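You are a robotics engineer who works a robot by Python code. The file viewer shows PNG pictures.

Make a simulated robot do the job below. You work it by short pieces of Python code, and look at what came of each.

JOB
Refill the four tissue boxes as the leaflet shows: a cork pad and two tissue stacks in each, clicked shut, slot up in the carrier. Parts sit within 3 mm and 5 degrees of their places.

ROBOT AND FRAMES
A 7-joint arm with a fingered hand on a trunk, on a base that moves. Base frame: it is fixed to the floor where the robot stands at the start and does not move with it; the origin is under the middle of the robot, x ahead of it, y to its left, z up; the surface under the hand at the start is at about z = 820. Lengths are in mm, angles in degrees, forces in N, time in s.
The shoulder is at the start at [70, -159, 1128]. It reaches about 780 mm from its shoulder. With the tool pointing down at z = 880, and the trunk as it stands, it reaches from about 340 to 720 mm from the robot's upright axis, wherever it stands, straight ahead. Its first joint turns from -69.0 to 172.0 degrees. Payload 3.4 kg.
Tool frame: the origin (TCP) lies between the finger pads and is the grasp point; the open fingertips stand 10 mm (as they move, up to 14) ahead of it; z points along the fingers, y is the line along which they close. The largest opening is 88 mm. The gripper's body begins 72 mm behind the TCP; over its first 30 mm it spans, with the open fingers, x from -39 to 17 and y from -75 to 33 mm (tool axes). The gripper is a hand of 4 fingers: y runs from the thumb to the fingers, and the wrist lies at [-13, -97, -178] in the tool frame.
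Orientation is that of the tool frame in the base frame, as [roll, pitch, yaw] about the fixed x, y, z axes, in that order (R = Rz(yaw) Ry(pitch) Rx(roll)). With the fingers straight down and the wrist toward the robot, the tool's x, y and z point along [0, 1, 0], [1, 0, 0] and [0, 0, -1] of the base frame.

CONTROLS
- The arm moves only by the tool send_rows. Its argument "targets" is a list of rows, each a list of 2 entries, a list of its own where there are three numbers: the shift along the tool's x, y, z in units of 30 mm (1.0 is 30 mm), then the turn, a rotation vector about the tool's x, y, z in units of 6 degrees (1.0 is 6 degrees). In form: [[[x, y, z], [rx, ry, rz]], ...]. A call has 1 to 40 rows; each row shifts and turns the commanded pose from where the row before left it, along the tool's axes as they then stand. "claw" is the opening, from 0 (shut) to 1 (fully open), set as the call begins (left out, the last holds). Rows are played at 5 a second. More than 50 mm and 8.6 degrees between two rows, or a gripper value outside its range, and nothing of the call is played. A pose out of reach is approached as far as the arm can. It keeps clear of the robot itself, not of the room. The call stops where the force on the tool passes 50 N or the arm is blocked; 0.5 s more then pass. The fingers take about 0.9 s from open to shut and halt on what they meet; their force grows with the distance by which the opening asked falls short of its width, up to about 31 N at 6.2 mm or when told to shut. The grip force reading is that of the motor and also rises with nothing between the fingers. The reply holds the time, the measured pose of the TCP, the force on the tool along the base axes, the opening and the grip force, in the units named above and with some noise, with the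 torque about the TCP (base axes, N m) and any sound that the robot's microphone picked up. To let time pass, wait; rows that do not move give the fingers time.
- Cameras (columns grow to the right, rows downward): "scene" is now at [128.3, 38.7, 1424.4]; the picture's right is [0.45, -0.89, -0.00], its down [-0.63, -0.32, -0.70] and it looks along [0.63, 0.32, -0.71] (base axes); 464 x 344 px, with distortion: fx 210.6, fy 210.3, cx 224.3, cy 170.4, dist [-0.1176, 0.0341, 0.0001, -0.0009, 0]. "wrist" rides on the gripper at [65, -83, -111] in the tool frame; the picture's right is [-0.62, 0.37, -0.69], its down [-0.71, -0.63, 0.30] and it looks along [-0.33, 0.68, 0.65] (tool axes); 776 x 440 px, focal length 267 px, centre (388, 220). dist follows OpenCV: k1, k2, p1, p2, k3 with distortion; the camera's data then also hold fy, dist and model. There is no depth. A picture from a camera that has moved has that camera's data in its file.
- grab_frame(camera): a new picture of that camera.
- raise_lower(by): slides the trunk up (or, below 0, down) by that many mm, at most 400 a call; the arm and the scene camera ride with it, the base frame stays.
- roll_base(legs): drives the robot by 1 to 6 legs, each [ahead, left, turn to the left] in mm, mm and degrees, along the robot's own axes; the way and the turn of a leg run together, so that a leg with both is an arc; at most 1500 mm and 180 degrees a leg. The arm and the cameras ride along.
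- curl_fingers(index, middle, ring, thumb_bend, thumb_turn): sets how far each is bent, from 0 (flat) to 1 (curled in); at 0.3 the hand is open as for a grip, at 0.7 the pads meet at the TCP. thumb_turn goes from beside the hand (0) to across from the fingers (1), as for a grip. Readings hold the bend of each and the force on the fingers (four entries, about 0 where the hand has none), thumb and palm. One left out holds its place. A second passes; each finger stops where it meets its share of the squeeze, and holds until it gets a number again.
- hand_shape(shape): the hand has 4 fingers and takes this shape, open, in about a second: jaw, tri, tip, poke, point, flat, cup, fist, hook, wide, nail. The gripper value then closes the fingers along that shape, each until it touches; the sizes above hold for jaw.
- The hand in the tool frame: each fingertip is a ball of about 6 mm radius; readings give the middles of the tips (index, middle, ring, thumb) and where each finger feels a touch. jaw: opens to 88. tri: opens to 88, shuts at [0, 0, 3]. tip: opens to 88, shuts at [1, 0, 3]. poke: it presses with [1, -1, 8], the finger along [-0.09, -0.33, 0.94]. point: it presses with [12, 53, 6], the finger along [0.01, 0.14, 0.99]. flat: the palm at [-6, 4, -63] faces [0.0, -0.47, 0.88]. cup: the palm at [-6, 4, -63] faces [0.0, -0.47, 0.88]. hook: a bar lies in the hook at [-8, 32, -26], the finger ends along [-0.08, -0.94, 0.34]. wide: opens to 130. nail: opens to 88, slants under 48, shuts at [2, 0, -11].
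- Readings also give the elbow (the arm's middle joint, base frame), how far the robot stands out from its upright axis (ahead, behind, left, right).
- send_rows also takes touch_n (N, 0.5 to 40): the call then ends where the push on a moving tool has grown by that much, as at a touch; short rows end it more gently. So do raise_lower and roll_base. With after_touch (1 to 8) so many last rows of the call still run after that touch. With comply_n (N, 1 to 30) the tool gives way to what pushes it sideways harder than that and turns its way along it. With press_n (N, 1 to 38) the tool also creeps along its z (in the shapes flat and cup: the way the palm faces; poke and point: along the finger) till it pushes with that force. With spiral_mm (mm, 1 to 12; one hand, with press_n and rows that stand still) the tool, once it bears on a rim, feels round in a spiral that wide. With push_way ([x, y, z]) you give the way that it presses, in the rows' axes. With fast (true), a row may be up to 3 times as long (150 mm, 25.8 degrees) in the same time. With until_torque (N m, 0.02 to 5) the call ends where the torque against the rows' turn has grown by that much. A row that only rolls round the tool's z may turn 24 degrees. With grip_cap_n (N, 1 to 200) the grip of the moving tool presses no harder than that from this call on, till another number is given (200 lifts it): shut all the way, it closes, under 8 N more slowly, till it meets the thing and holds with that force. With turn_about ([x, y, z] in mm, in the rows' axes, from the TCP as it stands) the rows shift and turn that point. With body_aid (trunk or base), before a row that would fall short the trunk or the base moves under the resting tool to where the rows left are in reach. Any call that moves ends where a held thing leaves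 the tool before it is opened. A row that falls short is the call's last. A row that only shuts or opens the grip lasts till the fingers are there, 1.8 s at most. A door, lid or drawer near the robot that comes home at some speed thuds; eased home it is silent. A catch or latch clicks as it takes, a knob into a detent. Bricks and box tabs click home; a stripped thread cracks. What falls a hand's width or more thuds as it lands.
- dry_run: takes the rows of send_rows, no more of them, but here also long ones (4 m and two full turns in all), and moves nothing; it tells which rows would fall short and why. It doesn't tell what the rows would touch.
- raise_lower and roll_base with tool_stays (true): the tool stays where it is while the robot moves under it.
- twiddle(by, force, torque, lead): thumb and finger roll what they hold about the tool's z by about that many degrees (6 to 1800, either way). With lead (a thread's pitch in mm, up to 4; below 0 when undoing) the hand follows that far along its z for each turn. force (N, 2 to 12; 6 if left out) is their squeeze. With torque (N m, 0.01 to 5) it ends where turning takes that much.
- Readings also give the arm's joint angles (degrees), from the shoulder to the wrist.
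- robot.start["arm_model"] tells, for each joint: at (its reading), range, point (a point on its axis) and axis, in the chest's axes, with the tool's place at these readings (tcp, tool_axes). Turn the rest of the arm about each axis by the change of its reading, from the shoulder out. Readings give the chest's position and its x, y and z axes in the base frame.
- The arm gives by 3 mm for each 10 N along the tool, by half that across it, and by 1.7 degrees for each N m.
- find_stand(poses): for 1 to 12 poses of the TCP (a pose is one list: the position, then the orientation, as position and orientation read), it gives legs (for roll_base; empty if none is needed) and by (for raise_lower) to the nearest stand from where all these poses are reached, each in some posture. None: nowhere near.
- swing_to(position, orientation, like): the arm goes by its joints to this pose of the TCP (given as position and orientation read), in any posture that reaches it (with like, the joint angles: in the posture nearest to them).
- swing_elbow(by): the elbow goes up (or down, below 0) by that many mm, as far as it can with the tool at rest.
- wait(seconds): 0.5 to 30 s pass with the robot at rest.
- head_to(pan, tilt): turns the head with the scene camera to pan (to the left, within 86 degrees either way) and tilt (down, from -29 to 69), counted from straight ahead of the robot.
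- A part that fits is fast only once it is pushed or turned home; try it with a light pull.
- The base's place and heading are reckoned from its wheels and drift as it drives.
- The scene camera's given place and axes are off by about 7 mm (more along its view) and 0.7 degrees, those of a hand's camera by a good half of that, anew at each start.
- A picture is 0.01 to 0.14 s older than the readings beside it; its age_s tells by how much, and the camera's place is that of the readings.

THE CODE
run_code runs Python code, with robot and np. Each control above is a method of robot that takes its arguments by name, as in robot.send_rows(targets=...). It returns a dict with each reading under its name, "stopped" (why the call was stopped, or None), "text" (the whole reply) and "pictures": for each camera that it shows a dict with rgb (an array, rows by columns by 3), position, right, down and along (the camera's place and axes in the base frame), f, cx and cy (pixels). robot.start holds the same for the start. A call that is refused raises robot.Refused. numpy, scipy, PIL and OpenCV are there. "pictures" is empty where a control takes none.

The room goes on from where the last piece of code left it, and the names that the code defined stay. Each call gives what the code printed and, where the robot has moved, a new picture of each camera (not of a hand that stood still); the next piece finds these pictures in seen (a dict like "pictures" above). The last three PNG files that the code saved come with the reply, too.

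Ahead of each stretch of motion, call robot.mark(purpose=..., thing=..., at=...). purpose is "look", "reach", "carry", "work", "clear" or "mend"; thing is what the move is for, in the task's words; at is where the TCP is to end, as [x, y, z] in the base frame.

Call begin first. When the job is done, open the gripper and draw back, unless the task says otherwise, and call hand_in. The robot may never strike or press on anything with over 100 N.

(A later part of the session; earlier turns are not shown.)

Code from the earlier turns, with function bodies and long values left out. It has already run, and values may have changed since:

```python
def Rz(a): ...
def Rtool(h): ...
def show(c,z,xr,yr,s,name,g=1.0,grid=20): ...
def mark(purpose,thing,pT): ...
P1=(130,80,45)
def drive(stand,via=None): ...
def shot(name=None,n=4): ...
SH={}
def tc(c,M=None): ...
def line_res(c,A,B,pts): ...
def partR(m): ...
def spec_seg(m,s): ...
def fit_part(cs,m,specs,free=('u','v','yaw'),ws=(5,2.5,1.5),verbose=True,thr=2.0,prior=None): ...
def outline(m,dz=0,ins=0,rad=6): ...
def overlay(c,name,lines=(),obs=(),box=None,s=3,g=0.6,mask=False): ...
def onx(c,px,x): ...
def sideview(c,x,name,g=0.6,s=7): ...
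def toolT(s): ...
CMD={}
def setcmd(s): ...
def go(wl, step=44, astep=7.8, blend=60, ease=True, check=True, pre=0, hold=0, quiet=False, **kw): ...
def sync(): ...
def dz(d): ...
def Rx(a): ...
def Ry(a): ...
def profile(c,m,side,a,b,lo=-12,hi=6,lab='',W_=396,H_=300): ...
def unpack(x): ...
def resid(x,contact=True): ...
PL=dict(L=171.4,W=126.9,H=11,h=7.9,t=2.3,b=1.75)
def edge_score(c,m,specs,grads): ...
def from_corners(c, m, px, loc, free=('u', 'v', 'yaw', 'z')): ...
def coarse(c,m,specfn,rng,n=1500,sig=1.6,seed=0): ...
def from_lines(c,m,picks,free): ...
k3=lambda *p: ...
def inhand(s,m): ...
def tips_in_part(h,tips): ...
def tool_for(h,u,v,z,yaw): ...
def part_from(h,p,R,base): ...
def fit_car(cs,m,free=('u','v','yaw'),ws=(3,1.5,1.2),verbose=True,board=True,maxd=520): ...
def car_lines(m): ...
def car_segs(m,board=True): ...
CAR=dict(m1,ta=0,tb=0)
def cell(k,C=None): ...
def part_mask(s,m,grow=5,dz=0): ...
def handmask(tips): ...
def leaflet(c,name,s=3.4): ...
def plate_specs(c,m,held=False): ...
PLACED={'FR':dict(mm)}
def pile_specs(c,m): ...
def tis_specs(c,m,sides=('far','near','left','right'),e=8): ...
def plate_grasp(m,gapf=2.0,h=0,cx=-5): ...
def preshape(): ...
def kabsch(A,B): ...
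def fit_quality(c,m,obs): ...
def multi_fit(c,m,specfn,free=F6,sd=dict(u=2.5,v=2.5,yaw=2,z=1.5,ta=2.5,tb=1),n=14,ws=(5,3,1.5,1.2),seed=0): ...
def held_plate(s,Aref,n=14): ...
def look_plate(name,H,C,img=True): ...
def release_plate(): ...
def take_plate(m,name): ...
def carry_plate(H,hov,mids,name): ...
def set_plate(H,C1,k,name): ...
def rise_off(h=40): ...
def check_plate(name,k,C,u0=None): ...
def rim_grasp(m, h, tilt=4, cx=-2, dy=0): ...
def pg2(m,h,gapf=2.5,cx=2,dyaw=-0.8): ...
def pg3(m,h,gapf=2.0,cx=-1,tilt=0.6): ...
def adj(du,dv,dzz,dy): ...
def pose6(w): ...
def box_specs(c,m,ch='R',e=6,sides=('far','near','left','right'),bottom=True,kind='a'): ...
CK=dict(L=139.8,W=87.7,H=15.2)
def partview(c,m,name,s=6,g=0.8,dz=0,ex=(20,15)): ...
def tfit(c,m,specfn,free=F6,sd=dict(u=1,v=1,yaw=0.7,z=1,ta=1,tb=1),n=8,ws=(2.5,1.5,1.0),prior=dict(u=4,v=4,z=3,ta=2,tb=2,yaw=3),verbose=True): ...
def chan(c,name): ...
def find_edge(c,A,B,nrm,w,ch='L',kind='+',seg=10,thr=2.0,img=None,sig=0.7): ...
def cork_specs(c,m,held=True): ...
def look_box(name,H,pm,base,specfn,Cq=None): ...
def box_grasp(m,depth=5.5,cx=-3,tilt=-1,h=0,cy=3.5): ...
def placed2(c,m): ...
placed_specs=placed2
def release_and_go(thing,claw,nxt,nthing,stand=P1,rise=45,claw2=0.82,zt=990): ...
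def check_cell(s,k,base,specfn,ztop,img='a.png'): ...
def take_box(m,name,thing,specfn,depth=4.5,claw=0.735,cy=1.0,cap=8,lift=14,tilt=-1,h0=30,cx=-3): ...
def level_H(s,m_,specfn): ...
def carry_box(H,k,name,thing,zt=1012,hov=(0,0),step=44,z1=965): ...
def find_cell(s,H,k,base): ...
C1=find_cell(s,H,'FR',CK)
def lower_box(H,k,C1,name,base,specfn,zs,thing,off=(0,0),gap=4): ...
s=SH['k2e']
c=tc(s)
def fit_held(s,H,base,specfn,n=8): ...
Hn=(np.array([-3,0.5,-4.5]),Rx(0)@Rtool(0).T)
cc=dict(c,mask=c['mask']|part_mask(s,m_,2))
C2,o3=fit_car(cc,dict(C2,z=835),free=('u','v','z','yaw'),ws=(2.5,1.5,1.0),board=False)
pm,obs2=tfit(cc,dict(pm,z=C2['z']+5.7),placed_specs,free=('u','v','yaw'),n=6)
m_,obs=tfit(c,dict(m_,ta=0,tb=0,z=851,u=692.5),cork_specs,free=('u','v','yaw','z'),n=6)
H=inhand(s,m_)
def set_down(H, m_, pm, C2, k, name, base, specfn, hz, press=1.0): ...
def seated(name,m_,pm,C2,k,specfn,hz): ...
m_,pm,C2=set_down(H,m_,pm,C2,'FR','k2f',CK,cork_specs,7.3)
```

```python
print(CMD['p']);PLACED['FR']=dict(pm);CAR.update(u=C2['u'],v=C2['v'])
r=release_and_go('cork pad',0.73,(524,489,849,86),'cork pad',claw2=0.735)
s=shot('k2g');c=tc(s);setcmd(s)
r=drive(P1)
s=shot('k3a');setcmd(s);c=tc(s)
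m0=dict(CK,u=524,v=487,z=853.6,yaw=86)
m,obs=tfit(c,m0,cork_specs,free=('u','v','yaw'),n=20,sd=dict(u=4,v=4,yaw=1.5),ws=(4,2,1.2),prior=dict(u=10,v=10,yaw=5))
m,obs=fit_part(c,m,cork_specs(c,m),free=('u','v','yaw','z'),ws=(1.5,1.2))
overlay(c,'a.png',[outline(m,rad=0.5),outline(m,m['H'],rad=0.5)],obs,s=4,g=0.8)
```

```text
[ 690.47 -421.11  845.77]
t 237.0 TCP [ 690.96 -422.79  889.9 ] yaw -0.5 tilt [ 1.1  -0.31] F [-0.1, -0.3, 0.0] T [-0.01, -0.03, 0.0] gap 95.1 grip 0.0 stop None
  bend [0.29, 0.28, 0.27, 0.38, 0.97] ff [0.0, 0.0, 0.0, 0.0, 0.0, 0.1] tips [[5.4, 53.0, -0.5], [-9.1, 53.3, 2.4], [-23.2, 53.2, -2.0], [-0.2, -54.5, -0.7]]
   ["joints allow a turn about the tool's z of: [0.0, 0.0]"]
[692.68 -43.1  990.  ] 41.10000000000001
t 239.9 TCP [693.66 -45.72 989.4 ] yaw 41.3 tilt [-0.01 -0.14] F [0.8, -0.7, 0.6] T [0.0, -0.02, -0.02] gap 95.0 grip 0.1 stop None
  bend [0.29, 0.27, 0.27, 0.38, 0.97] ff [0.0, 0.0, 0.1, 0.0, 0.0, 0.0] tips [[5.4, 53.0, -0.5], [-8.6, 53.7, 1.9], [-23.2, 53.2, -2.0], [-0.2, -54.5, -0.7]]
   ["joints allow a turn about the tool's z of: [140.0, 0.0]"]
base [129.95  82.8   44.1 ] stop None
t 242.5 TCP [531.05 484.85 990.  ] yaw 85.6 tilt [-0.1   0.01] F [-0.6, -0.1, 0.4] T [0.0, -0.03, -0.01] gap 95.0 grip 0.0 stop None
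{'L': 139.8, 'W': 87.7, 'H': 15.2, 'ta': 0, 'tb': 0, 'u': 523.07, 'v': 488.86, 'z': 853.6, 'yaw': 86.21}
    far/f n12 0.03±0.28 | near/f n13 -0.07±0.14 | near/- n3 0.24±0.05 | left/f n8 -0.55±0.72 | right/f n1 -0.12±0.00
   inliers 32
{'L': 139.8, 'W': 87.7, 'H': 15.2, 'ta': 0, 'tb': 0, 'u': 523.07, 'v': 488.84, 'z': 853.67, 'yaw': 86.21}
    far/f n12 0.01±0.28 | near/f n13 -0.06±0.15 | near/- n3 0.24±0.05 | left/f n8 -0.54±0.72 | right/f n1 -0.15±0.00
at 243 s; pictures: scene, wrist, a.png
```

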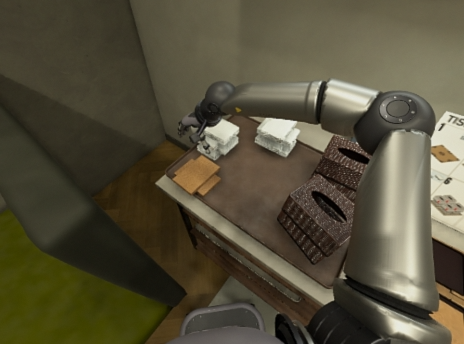

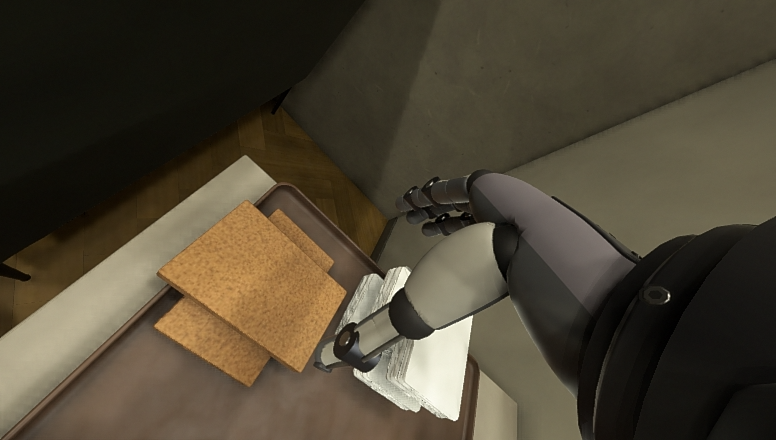

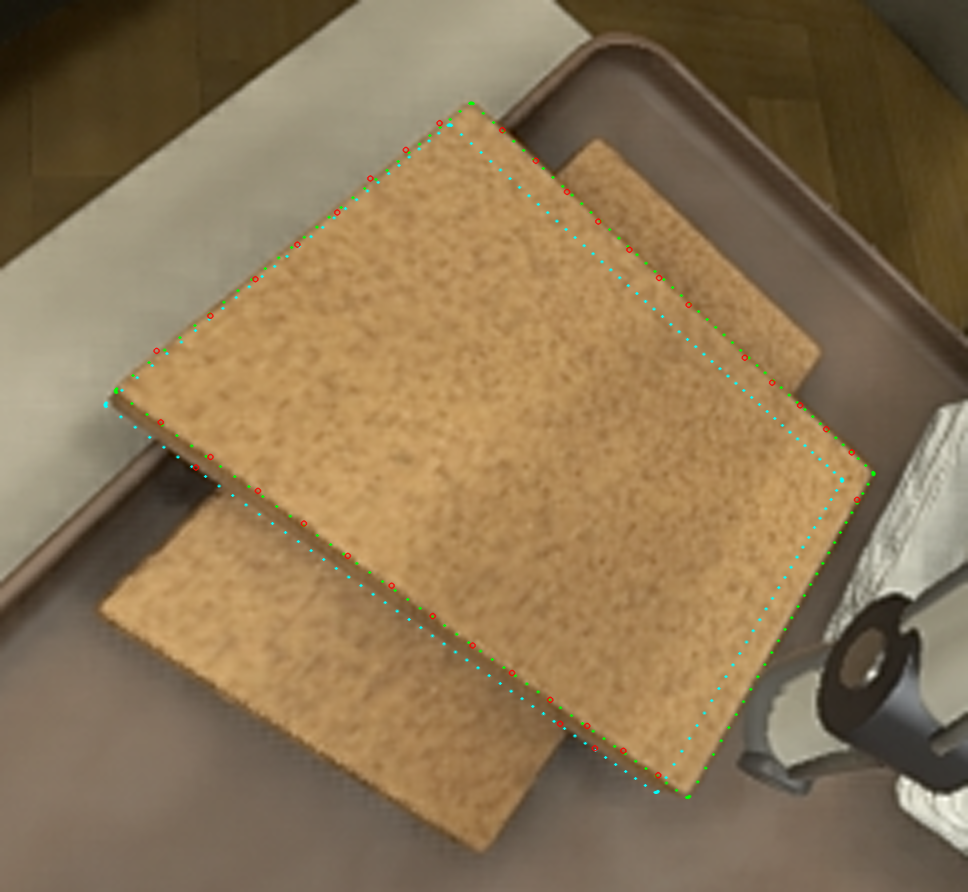

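```python
H,m_=take_box(m,'k3','cork pad',cork_specs,depth=5.0,cy=1.5)
H=level_H(SH['k3c'],m_,cork_specs);print(H[0])
```

```text
t 244.4 TCP [519.86 489.01 847.7 ] yaw 86.0 tilt [0.09 1.3 ] F [-0.5, 0.4, 0.7] T [-0.01, -0.01, -0.02] gap 95.0 grip 0.0 stop None
  bend [0.29, 0.27, 0.27, 0.38, 0.97] ff [0.1, 0.0, 0.0, 0.0, 0.0, 0.0] tips [[5.4, 53.0, -0.5], [-8.6, 53.7, 1.9], [-23.2, 53.2, -2.0], [-0.2, -54.5, -0.7]]
   ["joints allow a turn about the tool's z of: [0.0, 0.0]"]
{'L': 139.8, 'W': 87.7, 'H': 15.2, 'ta': 0, 'tb': 0, 'u': 522.37, 'v': 488.06, 'z': 854.8, 'yaw': 86.42}
    far/f n3 0.60±0.43 | near/f n8 -0.13±0.39 | near/- n4 1.55±0.61 | left/f n8 0.03±0.78 | right/f n2 -0.04±0.04
   inliers 13
[[ 52.06   7.61  -4.48]
 [ 52.72  -6.4   -6.87]
 [ 52.05 -20.99  -2.99]
 [-55.46   2.69  -6.45]]
t 245.8 TCP [519.93 487.44 849.8 ] yaw 86.0 tilt [0.19 1.29] F [0.1, -0.2, 3.3] T [-0.17, -0.01, -0.01] gap 86.1 grip 7.9 stop None
  bend [0.3, 0.33, 0.33, 0.22, 0.97] ff [4.4, 2.4, 1.6, 0.1, 10.1, 0.1] tips [[4.5, 49.2, 2.1], [-8.3, 47.3, 2.6], [-23.3, 47.1, 0.1], [0.3, -53.2, 0.4]]
   ['mean force: [-0.13, -0.04, 1.47]', 'touch: [[4.9, 43.3, -5.7], [-9.3, 43.0, 2.8], [-23.1, 42.5, 0.1], [0.5, -45.0, -6.9]]', "joints allow a turn about the tool's z of: [0.0, 0.0]"]
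t 247.0 TCP [520.53 488.1  862.4 ] yaw 86.0 tilt [0.19 1.29] F [0.1, -0.5, -0.7] T [-0.02, 0.03, 0.0] gap 85.7 grip 8.0 stop None
  bend [0.3, 0.32, 0.33, 0.22, 0.97] ff [4.7, 2.3, 1.6, 0.0, 8.4, 0.0] tips [[5.3, 49.6, 1.9], [-8.3, 47.3, 2.6], [-23.3, 47.1, 0.1], [0.2, -52.0, 1.5]]
   ['touch: [[4.9, 43.1, -5.3], [-9.2, 42.8, 2.1], [-23.3, 43.0, 0.0], [1.1, -44.9, -6.0]]', "joints allow a turn about the tool's z of: [0.0, 0.0]"]
{'L': 139.8, 'W': 87.7, 'H': 15.2, 'ta': 0.28, 'tb': -3.55, 'u': 522.38, 'v': 489.19, 'z': 863.42, 'yaw': 85.68}
    far/f n4 -0.03±0.08 | near/f n9 -0.02±0.25 | near/- n6 -0.03±0.21 | left/f n8 -0.00±0.63
   inliers 25
[-2.63  2.15 -0.73] [-2.35  0.26  0.28] [[ 47.26   8.15  -4.61]
 [ 45.    -5.47  -5.15]
 [ 44.98 -20.46  -2.58]
 [-54.21   2.56  -0.02]]
{'L': 139.8, 'W': 87.7, 'H': 15.2, 'ta': 0, 'tb': 0, 'u': 522.37, 'v': 487.48, 'z': 867.56, 'yaw': 85.6}
    far/f n4 -0.02±0.13 | near/f n9 -2.64±0.40 | near/- n7 0.08±0.30 | left/f n8 -0.02±0.72
   inliers 16
[-2.74  0.54 -4.91]
at 247 s; pictures: scene, wrist, a.png
```

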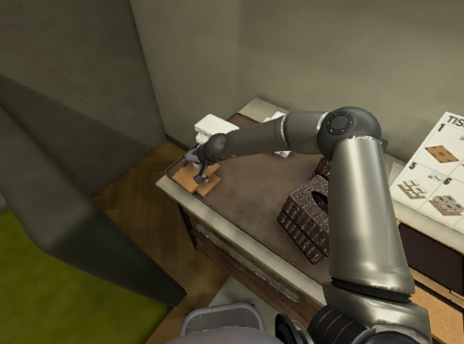

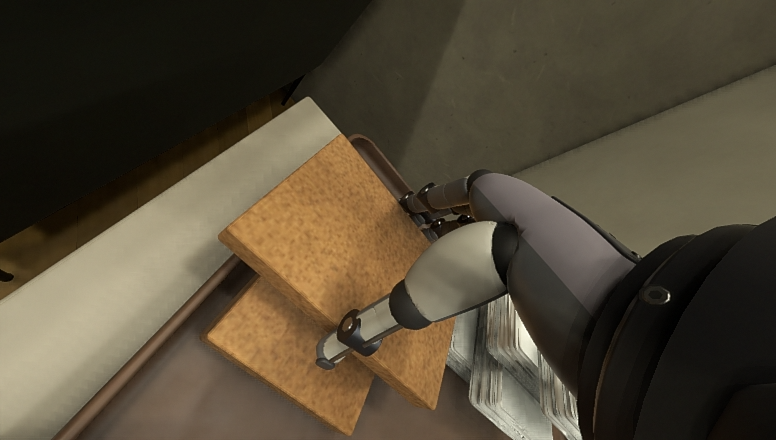

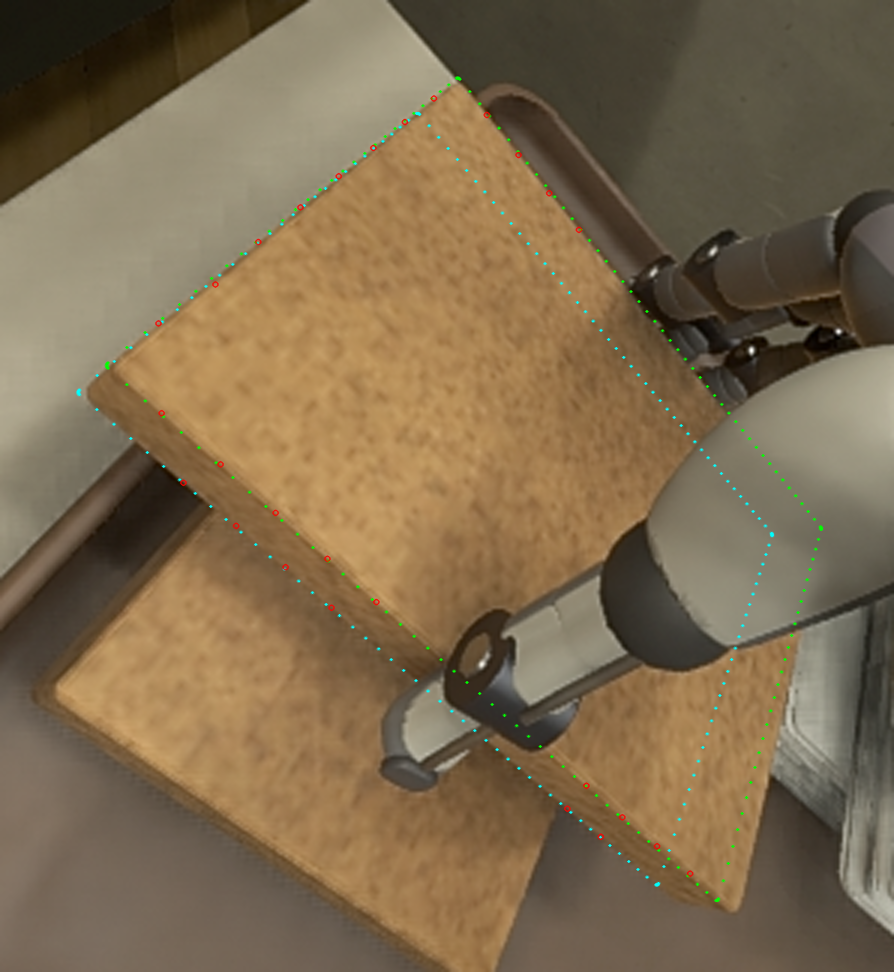

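```python
s=carry_box(H,'FL','k3d','cork pad')
C1=find_cell(s,H,'FL',CK);CAR.update(u=C1['u'],v=C1['v'],yaw=C1['yaw'])
H,m_,pm,C2=lower_box(H,'FL',C1,'k3e',CK,cork_specs,849.5,'cork pad',off=(-0.8,-0.4));print(H[0],cell('FL',C2))
```

```text
[ 640.1   366.79 1007.08] 43.70566349850195
t 249.3 TCP [ 641.03  367.45 1007.2 ] yaw 43.9 tilt [0.72 0.69] F [0.7, 0.8, 0.0] T [0.02, 0.01, 0.02] gap 86.0 grip 8.0 stop None
  bend [0.3, 0.32, 0.33, 0.23, 0.97] ff [4.5, 2.4, 1.7, 0.0, 8.4, 0.0] tips [[5.3, 49.6, 1.9], [-9.3, 48.6, 4.2], [-23.2, 46.6, -0.3], [0.2, -52.0, 1.5]]
   ['touch: [[5.1, 42.7, -5.3], [-9.0, 43.1, 2.8], [-23.3, 42.8, 0.2], [1.7, -44.4, -7.0]]', "joints allow a turn about the tool's z of: [140.0, -30.0]"]
base [136.68 -62.67   1.3 ] stop None
t 252.1 TCP [ 701.65 -203.38 1006.7 ] yaw 0.7 tilt [ 1.   -0.09] F [-0.7, -1.1, 0.4] T [0.03, 0.01, 0.01] gap 87.4 grip 8.2 stop None
   ['touch: [[4.7, 42.3, -4.5], [-9.1, 43.0, 3.5], [-22.9, 42.1, 0.6], [0.9, -45.5, -6.9]]']
[4.1, 2.8, 1.5, 0.0, 8.3, 0.0] [[5.3, 49.6, 1.9], [-9.0, 47.7, 2.9], [-23.1, 46.6, -0.4], [0.4, -51.2, 0.5]] [0.3, 0.33, 0.33, 0.34, 0.97]
carrier 24 615.78 -317.4 -0.34
t 254.1 TCP [ 695.61 -210.52  846.9 ] yaw 0.1 tilt [1.3 0.1] F [-0.6, -0.1, 0.0] T [-0.03, 0.0, 0.02] gap 86.6 grip 8.1 stop None
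  bend [0.3, 0.33, 0.33, 0.33, 0.97] ff [4.0, 3.1, 1.6, 0.0, 8.8, 0.0] tips [[5.3, 49.6, 1.9], [-9.0, 47.7, 2.9], [-23.1, 46.6, -0.4], [0.4, -51.2, 0.5]]
   ['touch: [[4.8, 44.0, -5.0], [-9.2, 43.5, 3.0], [-23.3, 42.6, 0.3], [-0.1, -44.6, -5.9]]', "joints allow a turn about the tool's z of: [150.0, -130.0]"]
{'L': 139.8, 'W': 87.7, 'H': 15.2, 'ta': -1.44, 'tb': -0.89, 'u': 695.68, 'v': -212.13, 'z': 851.32, 'yaw': -0.07}
    far/f n4 -0.08±0.08 | near/f n5 -0.94±0.40 | near/- n9 0.10±0.05 | left/f n8 -0.06±0.22 | right/f n2 0.14±0.14
   inliers 24
{'L': 171.4, 'W': 126.9, 'H': 11, 'h': 7.9, 't': 2.3, 'b': 1.75, 'Hv': 9.2, 'u': 694.46, 'v': -211.78, 'z': 840.14, 'yaw': -0.41, 'ta': 0, 'tb': 0}
    near/- n13 0.08±0.08 | right/- n1 -0.06±0.00 | left/+ n7 -0.01±0.04 | near/+ n10 -0.10±0.03
   inliers 31
{'u': 614.35, 'v': -316.05} n 11 mad 0.34
    {'ui': (1, 0.13), 'uo': (3, 3.33), 'vi': (1, 0.34), 'vo': (6, 0.17)}
[-3.24  1.08 -3.89] (np.float64(695.2917602059475), np.float64(-211.26628275914587), -0.34106370435669564)
at 254 s; pictures: scene, wrist, b.png, a.png
```

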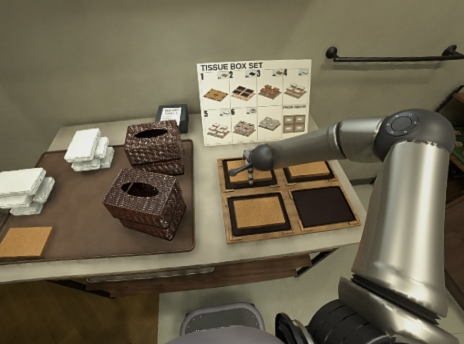

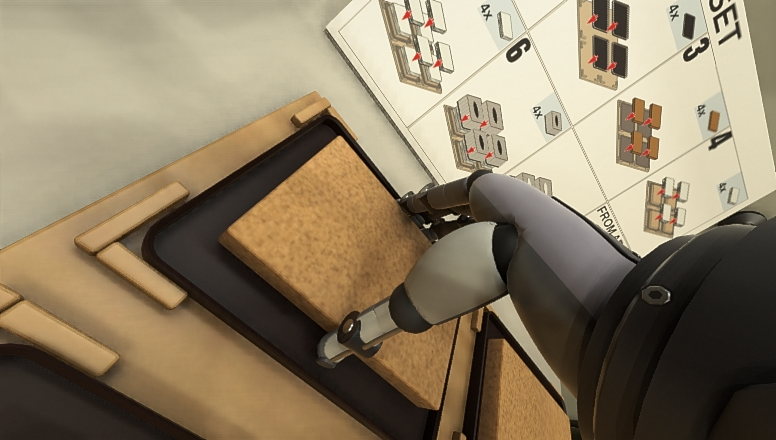

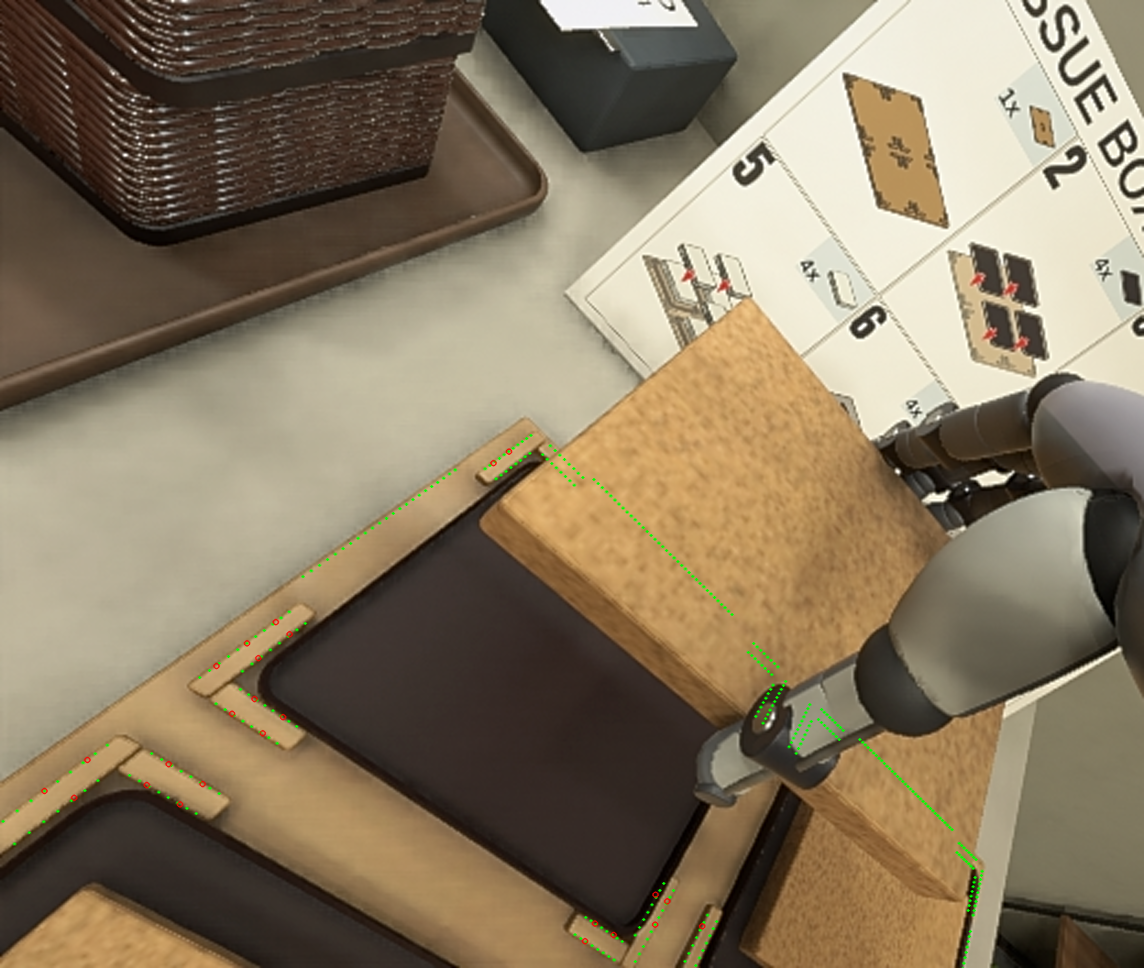

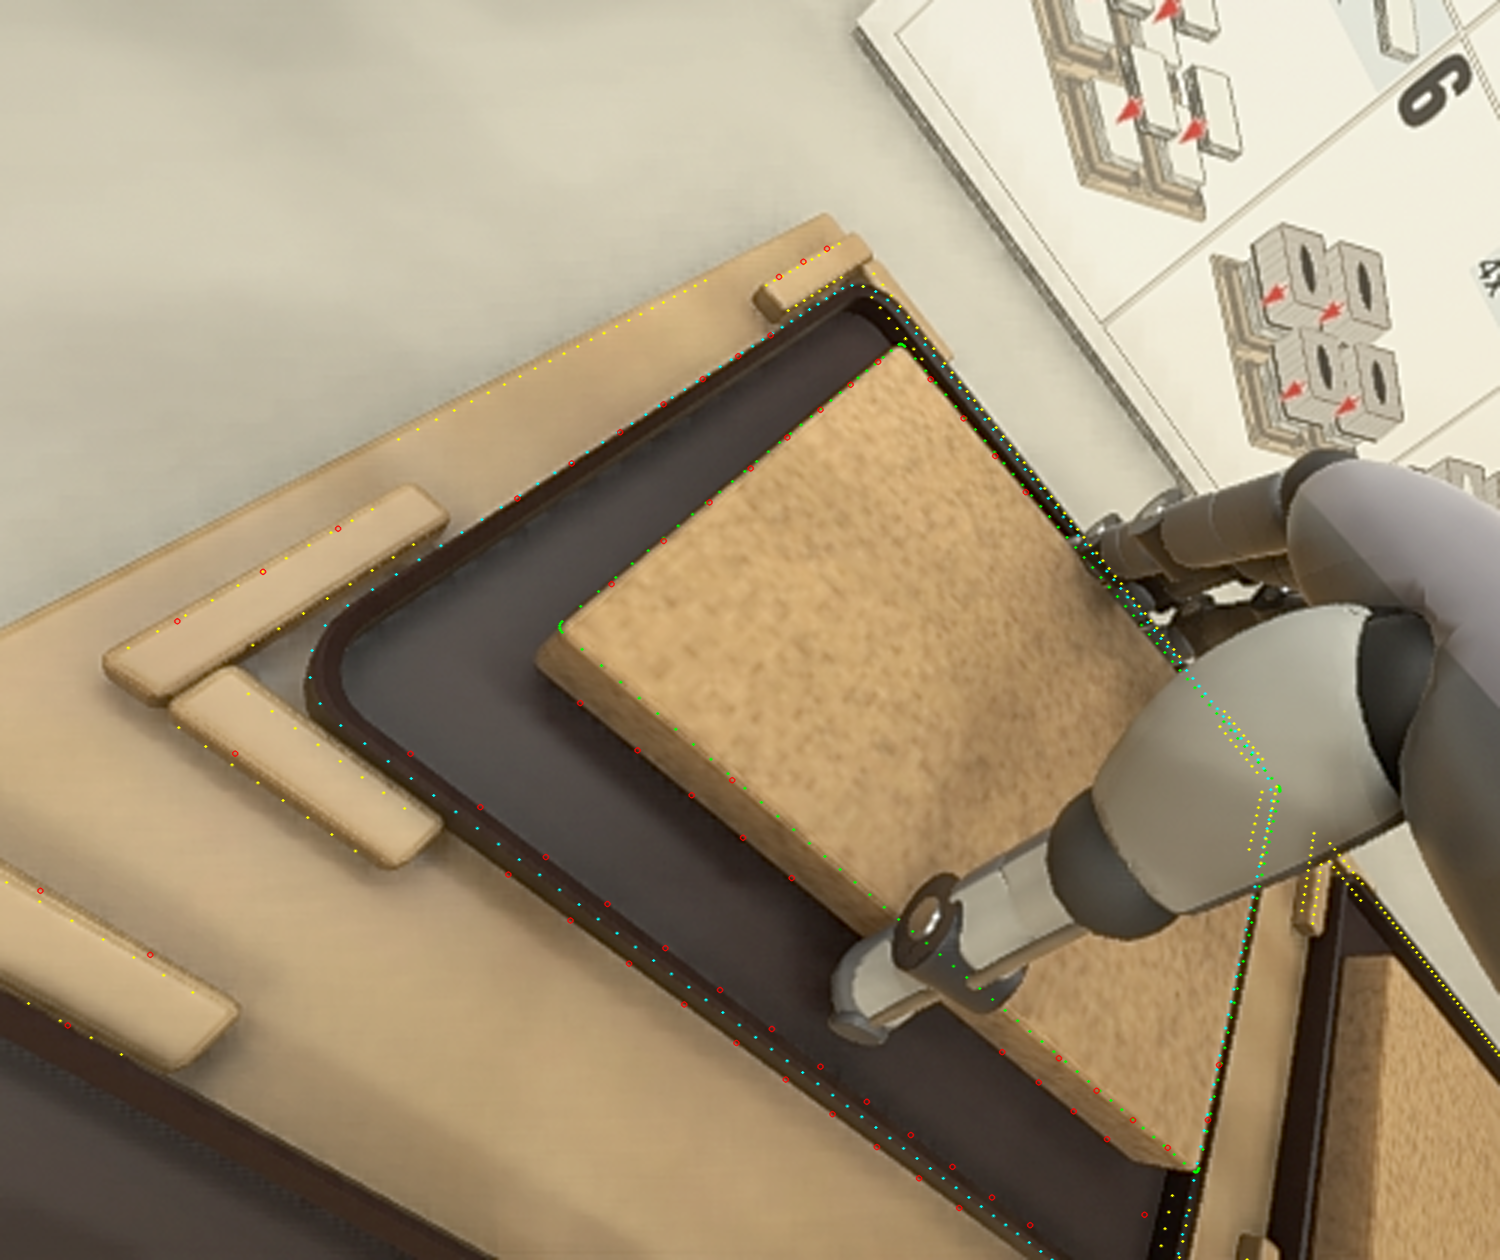

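```python
C2=dict(C2,u=C2['u']+0.9)
m_,pm,C2=set_down(H,m_,dict(pm,z=841.0),C2,'FL','k3f',CK,cork_specs,7.3,press=1.2)
```

```text
aim 695.3262832161405 -211.52221851796733 848.3 now 695.6794259165628 -212.12850210651095 851.3248814313902
t 255.2 TCP [ 695.08 -209.44  845.9 ] yaw 0.1 tilt [1.3 0.1] F [0.0, -0.1, 2.8] T [-0.03, 0.01, -0.06] gap 87.2 grip 7.8 stop None
  bend [0.3, 0.33, 0.33, 0.34, 0.97] ff [4.5, 2.8, 1.8, 0.1, 8.8, 0.0] tips [[5.3, 49.6, 1.9], [-9.0, 47.7, 2.9], [-23.1, 46.6, -0.4], [0.4, -51.2, 0.5]]
   ['mean force: [0.89, -0.27, 2.32]', 'touch: [[5.1, 44.1, -5.0], [-8.7, 42.6, 2.6], [-22.7, 42.8, 0.3], [0.2, -43.3, -7.1]]', "joints allow a turn about the tool's z of: [150.0, -130.0]"]
{'L': 171.4, 'W': 126.9, 'H': 11, 'h': 7.9, 't': 2.3, 'b': 1.75, 'Hv': 9.2, 'u': 693.12, 'v': -212.92, 'z': 842.68, 'yaw': -0.37, 'ta': 0, 'tb': 0}
    near/- n11 -0.02±0.04 | left/+ n7 0.01±0.05 | right/+ n4 -0.02±0.06 | near/+ n10 0.02±0.02
   inliers 32
{'u': 614.28, 'v': -317.44, 'z': 836.8} n 12 mad 0.24
    {'ui': (2, -1.48), 'uo': (4, 0.1), 'vo': (6, 0.27)}
{'L': 139.8, 'W': 87.7, 'H': 15.2, 'ta': 0, 'tb': 0, 'u': 694.49, 'v': -212.43, 'z': 849.89, 'yaw': -0.13}
    far/f n4 -0.37±0.02 | near/f n6 -1.18±0.64 | near/- n9 0.11±0.02 | left/f n8 0.02±0.13 | right/f n3 -0.53±0.03
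   inliers 23
part-plate 1.35 0.47 yaw 0.24 | part-cell -0.74 0.22
at 255 s; pictures: scene, wrist, a.png
```

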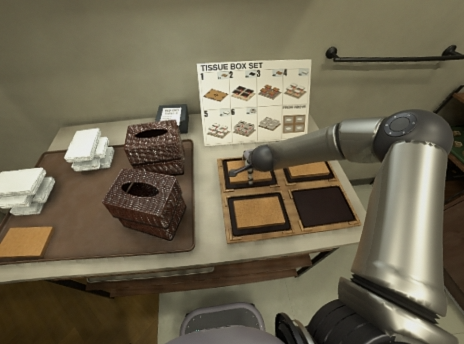

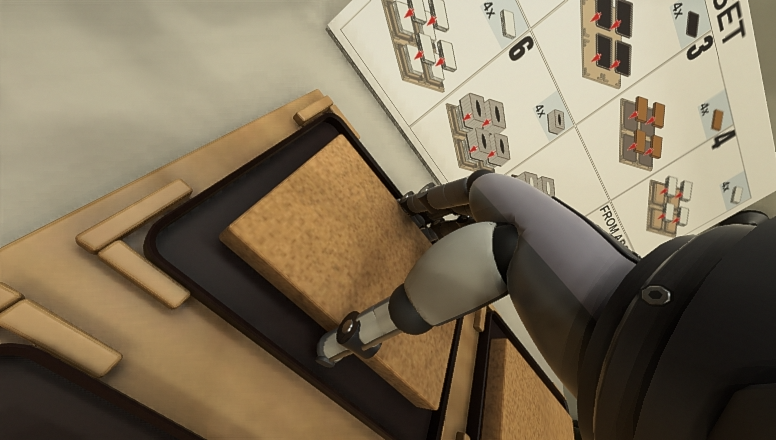

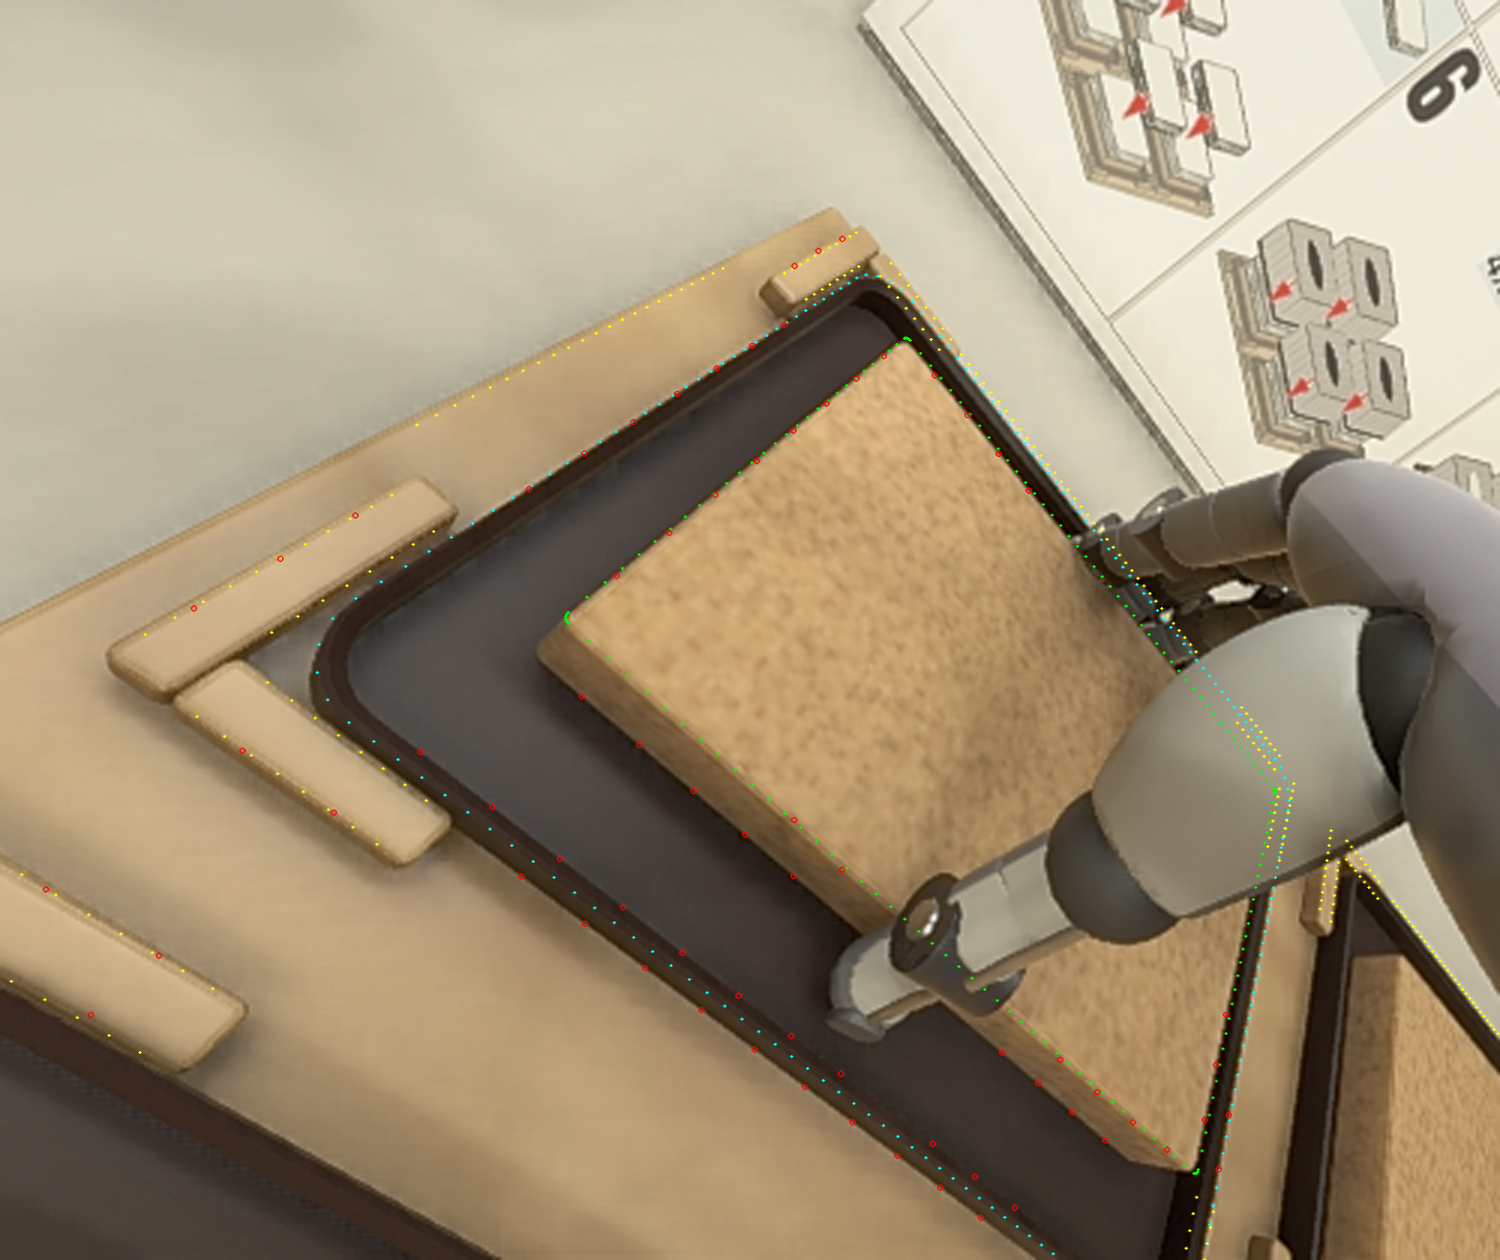

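```python
PLACED['FL']=dict(pm);CAR.update(u=C2['u'],v=C2['v'],yaw=-0.55)
r=release_and_go('cork pad',0.73,(524,488,834,-4),'cork pad',claw2=0.735)
s=shot('k3g');c=tc(s);setcmd(s)
r=drive(P1)
s=shot('k4a');setcmd(s);c=tc(s)
m0=dict(CK,u=523,v=487,z=838.5,yaw=-4)
m,obs=tfit(c,m0,cork_specs,free=('u','v','yaw'),n=20,sd=dict(u=4,v=4,yaw=1.5),ws=(4,2,1.2),prior=dict(u=10,v=10,yaw=5))
m,obs=fit_part(c,m,cork_specs(c,m),free=('u','v','yaw','z'),ws=(1.5,1.2))
show(c,828,(430,600),(400,600),6,'a.png',0.6,10)
show(tc(SH['k3a']),828,(430,600),(400,600),6,'b.png',0.6,10);print(c['position'],tc(SH['k3a'])['position'])
```

```text
t 258.4 TCP [ 694.57 -210.54  887.9 ] yaw 0.1 tilt [1.3 0.1] F [0.2, -0.6, 0.6] T [0.02, 0.01, -0.03] gap 95.4 grip 0.1 stop None
  bend [0.29, 0.28, 0.28, 0.21, 0.97] ff [0.0, 0.1, 0.0, 0.1, 0.0, 0.1] tips [[4.9, 52.9, 0.3], [-8.7, 52.8, 1.1], [-23.0, 52.7, -1.0], [-0.3, -54.3, 0.4]]
   ["joints allow a turn about the tool's z of: [150.0, -20.0]"]
[703.41 -39.9  990.  ] -47.7
t 261.0 TCP [706.94 -39.05 988.3 ] yaw -48.2 tilt [-0.02 -0.28] F [0.2, 0.5, -0.4] T [-0.02, -0.01, 0.01] gap 95.4 grip 0.0 stop None
  bend [0.29, 0.28, 0.27, 0.38, 0.97] ff [0.1, 0.0, 0.1, 0.0, 0.1, 0.0] tips [[4.9, 52.9, 0.3], [-8.7, 52.8, 1.1], [-22.7, 54.3, -2.5], [-0.3, -54.3, 0.4]]
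   ["joints allow a turn about the tool's z of: [40.0, -90.0]"]
base [127.39  75.84  44.5 ] stop None
t 263.5 TCP [527.15 488.74 988.9 ] yaw -4.9 tilt [ 0.18 -0.22] F [0.2, -0.2, 0.0] T [0.02, 0.0, -0.01] gap 95.4 grip 0.0 stop None
{'L': 139.8, 'W': 87.7, 'H': 15.2, 'ta': 0, 'tb': 0, 'u': 521.98, 'v': 488.49, 'z': 838.5, 'yaw': -4.12}
    far/f n13 -0.16±0.07 | near/f n13 0.06±0.08 | near/- n7 0.15±0.13 | left/f n8 0.00±0.10 | right/f n1 -0.60±0.00
   inliers 41
{'L': 139.8, 'W': 87.7, 'H': 15.2, 'ta': 0, 'tb': 0, 'u': 522.13, 'v': 488.48, 'z': 837.77, 'yaw': -4.13}
    far/f n13 0.02±0.07 | near/f n13 -0.03±0.07 | near/- n7 0.09±0.11 | left/f n8 0.00±0.10 | right/f n1 -0.22±0.00
[ 447.3   561.6  1099.34] [ 460.33  403.59 1103.15]
at 264 s; pictures: scene, wrist, a.png, b.png
```

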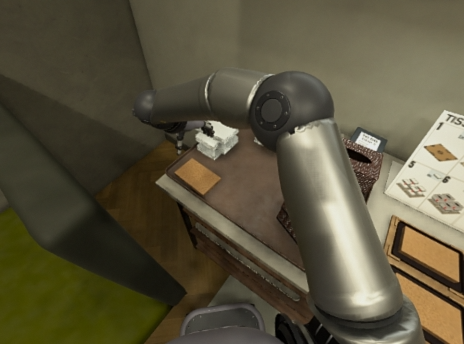

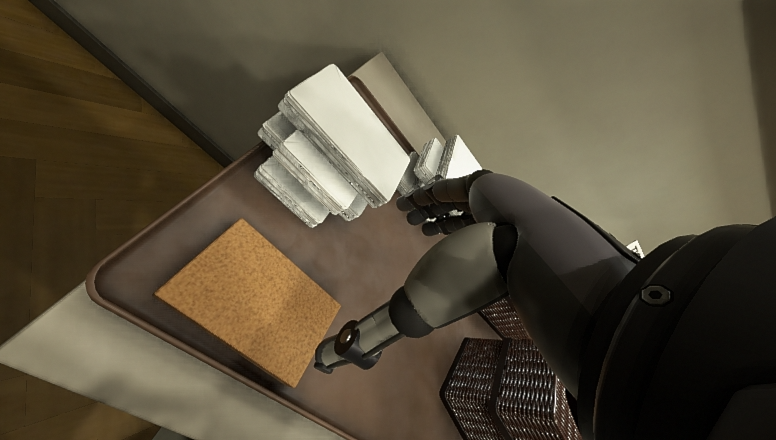

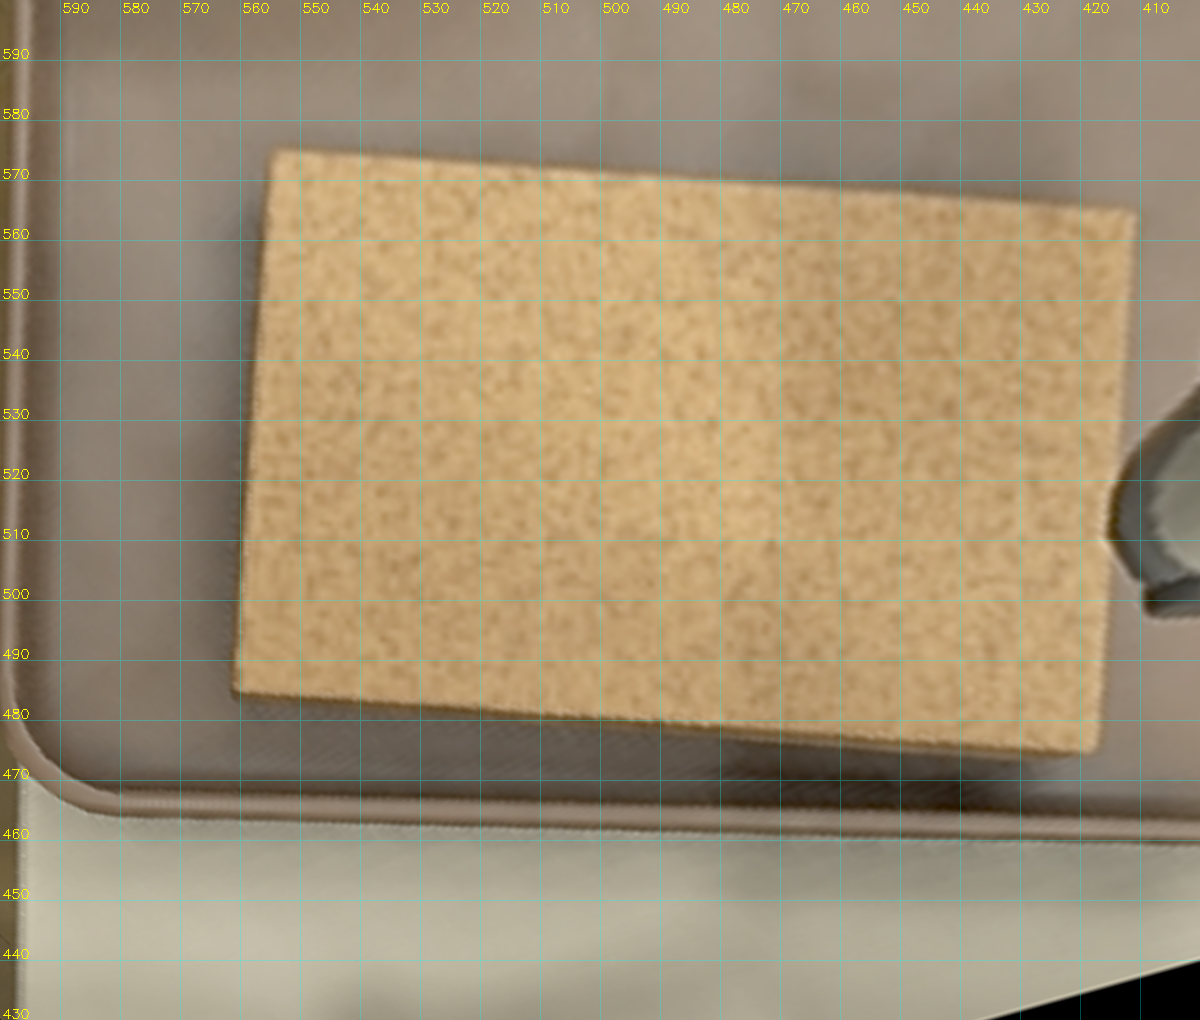

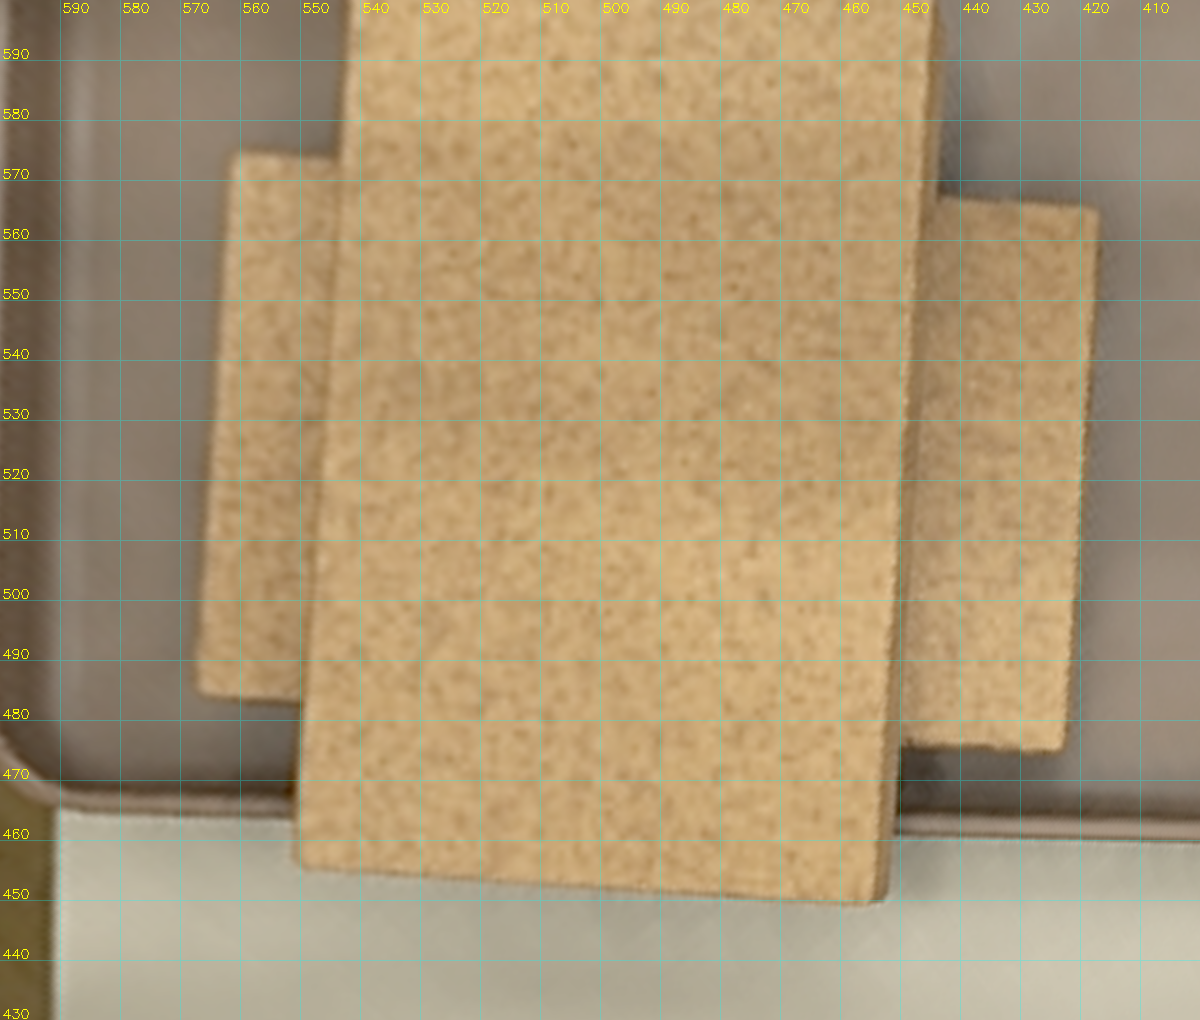

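```python
m=dict(m,z=838.2)
g=lambda cy,dp:box_grasp(m,depth=dp,cy=cy)
mark('reach','cork pad',g(-13.5,5)[0])
r=go([g(-4.2,-50),g(-4.2,-12)],step=26,blend=25,hold=1)
s=shot('k4a2');c=tc(s);setcmd(s)
mm,obs=tfit(c,m,cork_specs,free=('u','v','yaw','z'),n=4);print(tips_in_part(inhand(s,mm),r['fingertips']))
m=dict(mm)
r=go([g(-4.2,-5.6),g(-13,-4.2),g(-18,2),g(-13.5,5)],step=5,blend=2,hold=1)
s=shot('k4b');c=tc(s);setcmd(s)
mm,obs=tfit(c,dict(m,u=m['u']+15,v=m['v']-1),cork_specs,free=('u','v','yaw','z'),n=16,sd=dict(u=3,v=1.5,yaw=2,z=0.5),ws=(4,2,1.2),prior=dict(u=8,v=5,yaw=6,z=2));print(tips_in_part(inhand(s,mm),r['fingertips']))
overlay(c,'a.png',[outline(mm,rad=0.5),outline(mm,mm['H'],rad=0.5)],obs,s=3,g=0.8)
```

```text
t 265.5 TCP [526.52 489.44 850.4 ] yaw -4.3 tilt [ 0.87 -0.47] F [-0.3, -0.8, 0.0] T [-0.02, 0.0, -0.01] gap 95.4 grip 0.1 stop None
  bend [0.29, 0.28, 0.27, 0.38, 0.97] ff [0.0, 0.0, 0.1, 0.1, 0.0, 0.0] tips [[4.9, 52.9, 0.3], [-8.7, 52.8, 1.1], [-22.7, 54.3, -2.5], [-0.3, -54.3, 0.4]]
   ["joints allow a turn about the tool's z of: [40.0, -160.0]"]
{'L': 139.8, 'W': 87.7, 'H': 15.2, 'ta': 0, 'tb': 0, 'u': 521.86, 'v': 488.37, 'z': 839.13, 'yaw': -3.95}
    far/f n9 0.18±0.11 | near/f n7 -0.57±0.24 | near/- n4 0.50±0.07 | left/f n8 0.03±0.17 | right/f n3 -0.31±0.02
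   inliers 25
[[ 57.37   7.44  12.19]
 [ 57.21  -6.17  11.45]
 [ 58.59 -20.16  15.14]
 [-49.84   2.77  10.43]]
t 267.2 TCP [535.15 490.97 833.3 ] yaw -3.8 tilt [ 1.3  -0.09] F [-0.1, -0.5, 0.0] T [0.02, 0.02, 0.0] gap 98.0 grip 0.2 stop None
  bend [0.29, 0.28, 0.27, 0.19, 0.97] ff [0.1, 0.1, 0.1, 0.0, 0.1, 0.0] tips [[4.9, 52.9, 0.3], [-8.7, 52.8, 1.1], [-22.7, 54.3, -2.5], [0.5, -54.1, -0.7]]
   ["joints allow a turn about the tool's z of: [40.0, -160.0]"]
{'L': 139.8, 'W': 87.7, 'H': 15.2, 'ta': 0, 'tb': 0, 'u': 536.3, 'v': 486.8, 'z': 838.92, 'yaw': -4.5}
    far/f n4 0.04±0.04 | near/f n6 -1.80±0.65 | near/- n4 0.25±0.12 | left/f n8 0.03±0.11 | right/f n3 -0.02±0.01
   inliers 20
[[ 51.06   9.56  -3.84]
 [ 51.15  -4.04  -4.68]
 [ 52.76 -18.02  -1.08]
 [-55.87   3.78  -5.14]]
at 267 s; pictures: scene, wrist, a.png
```

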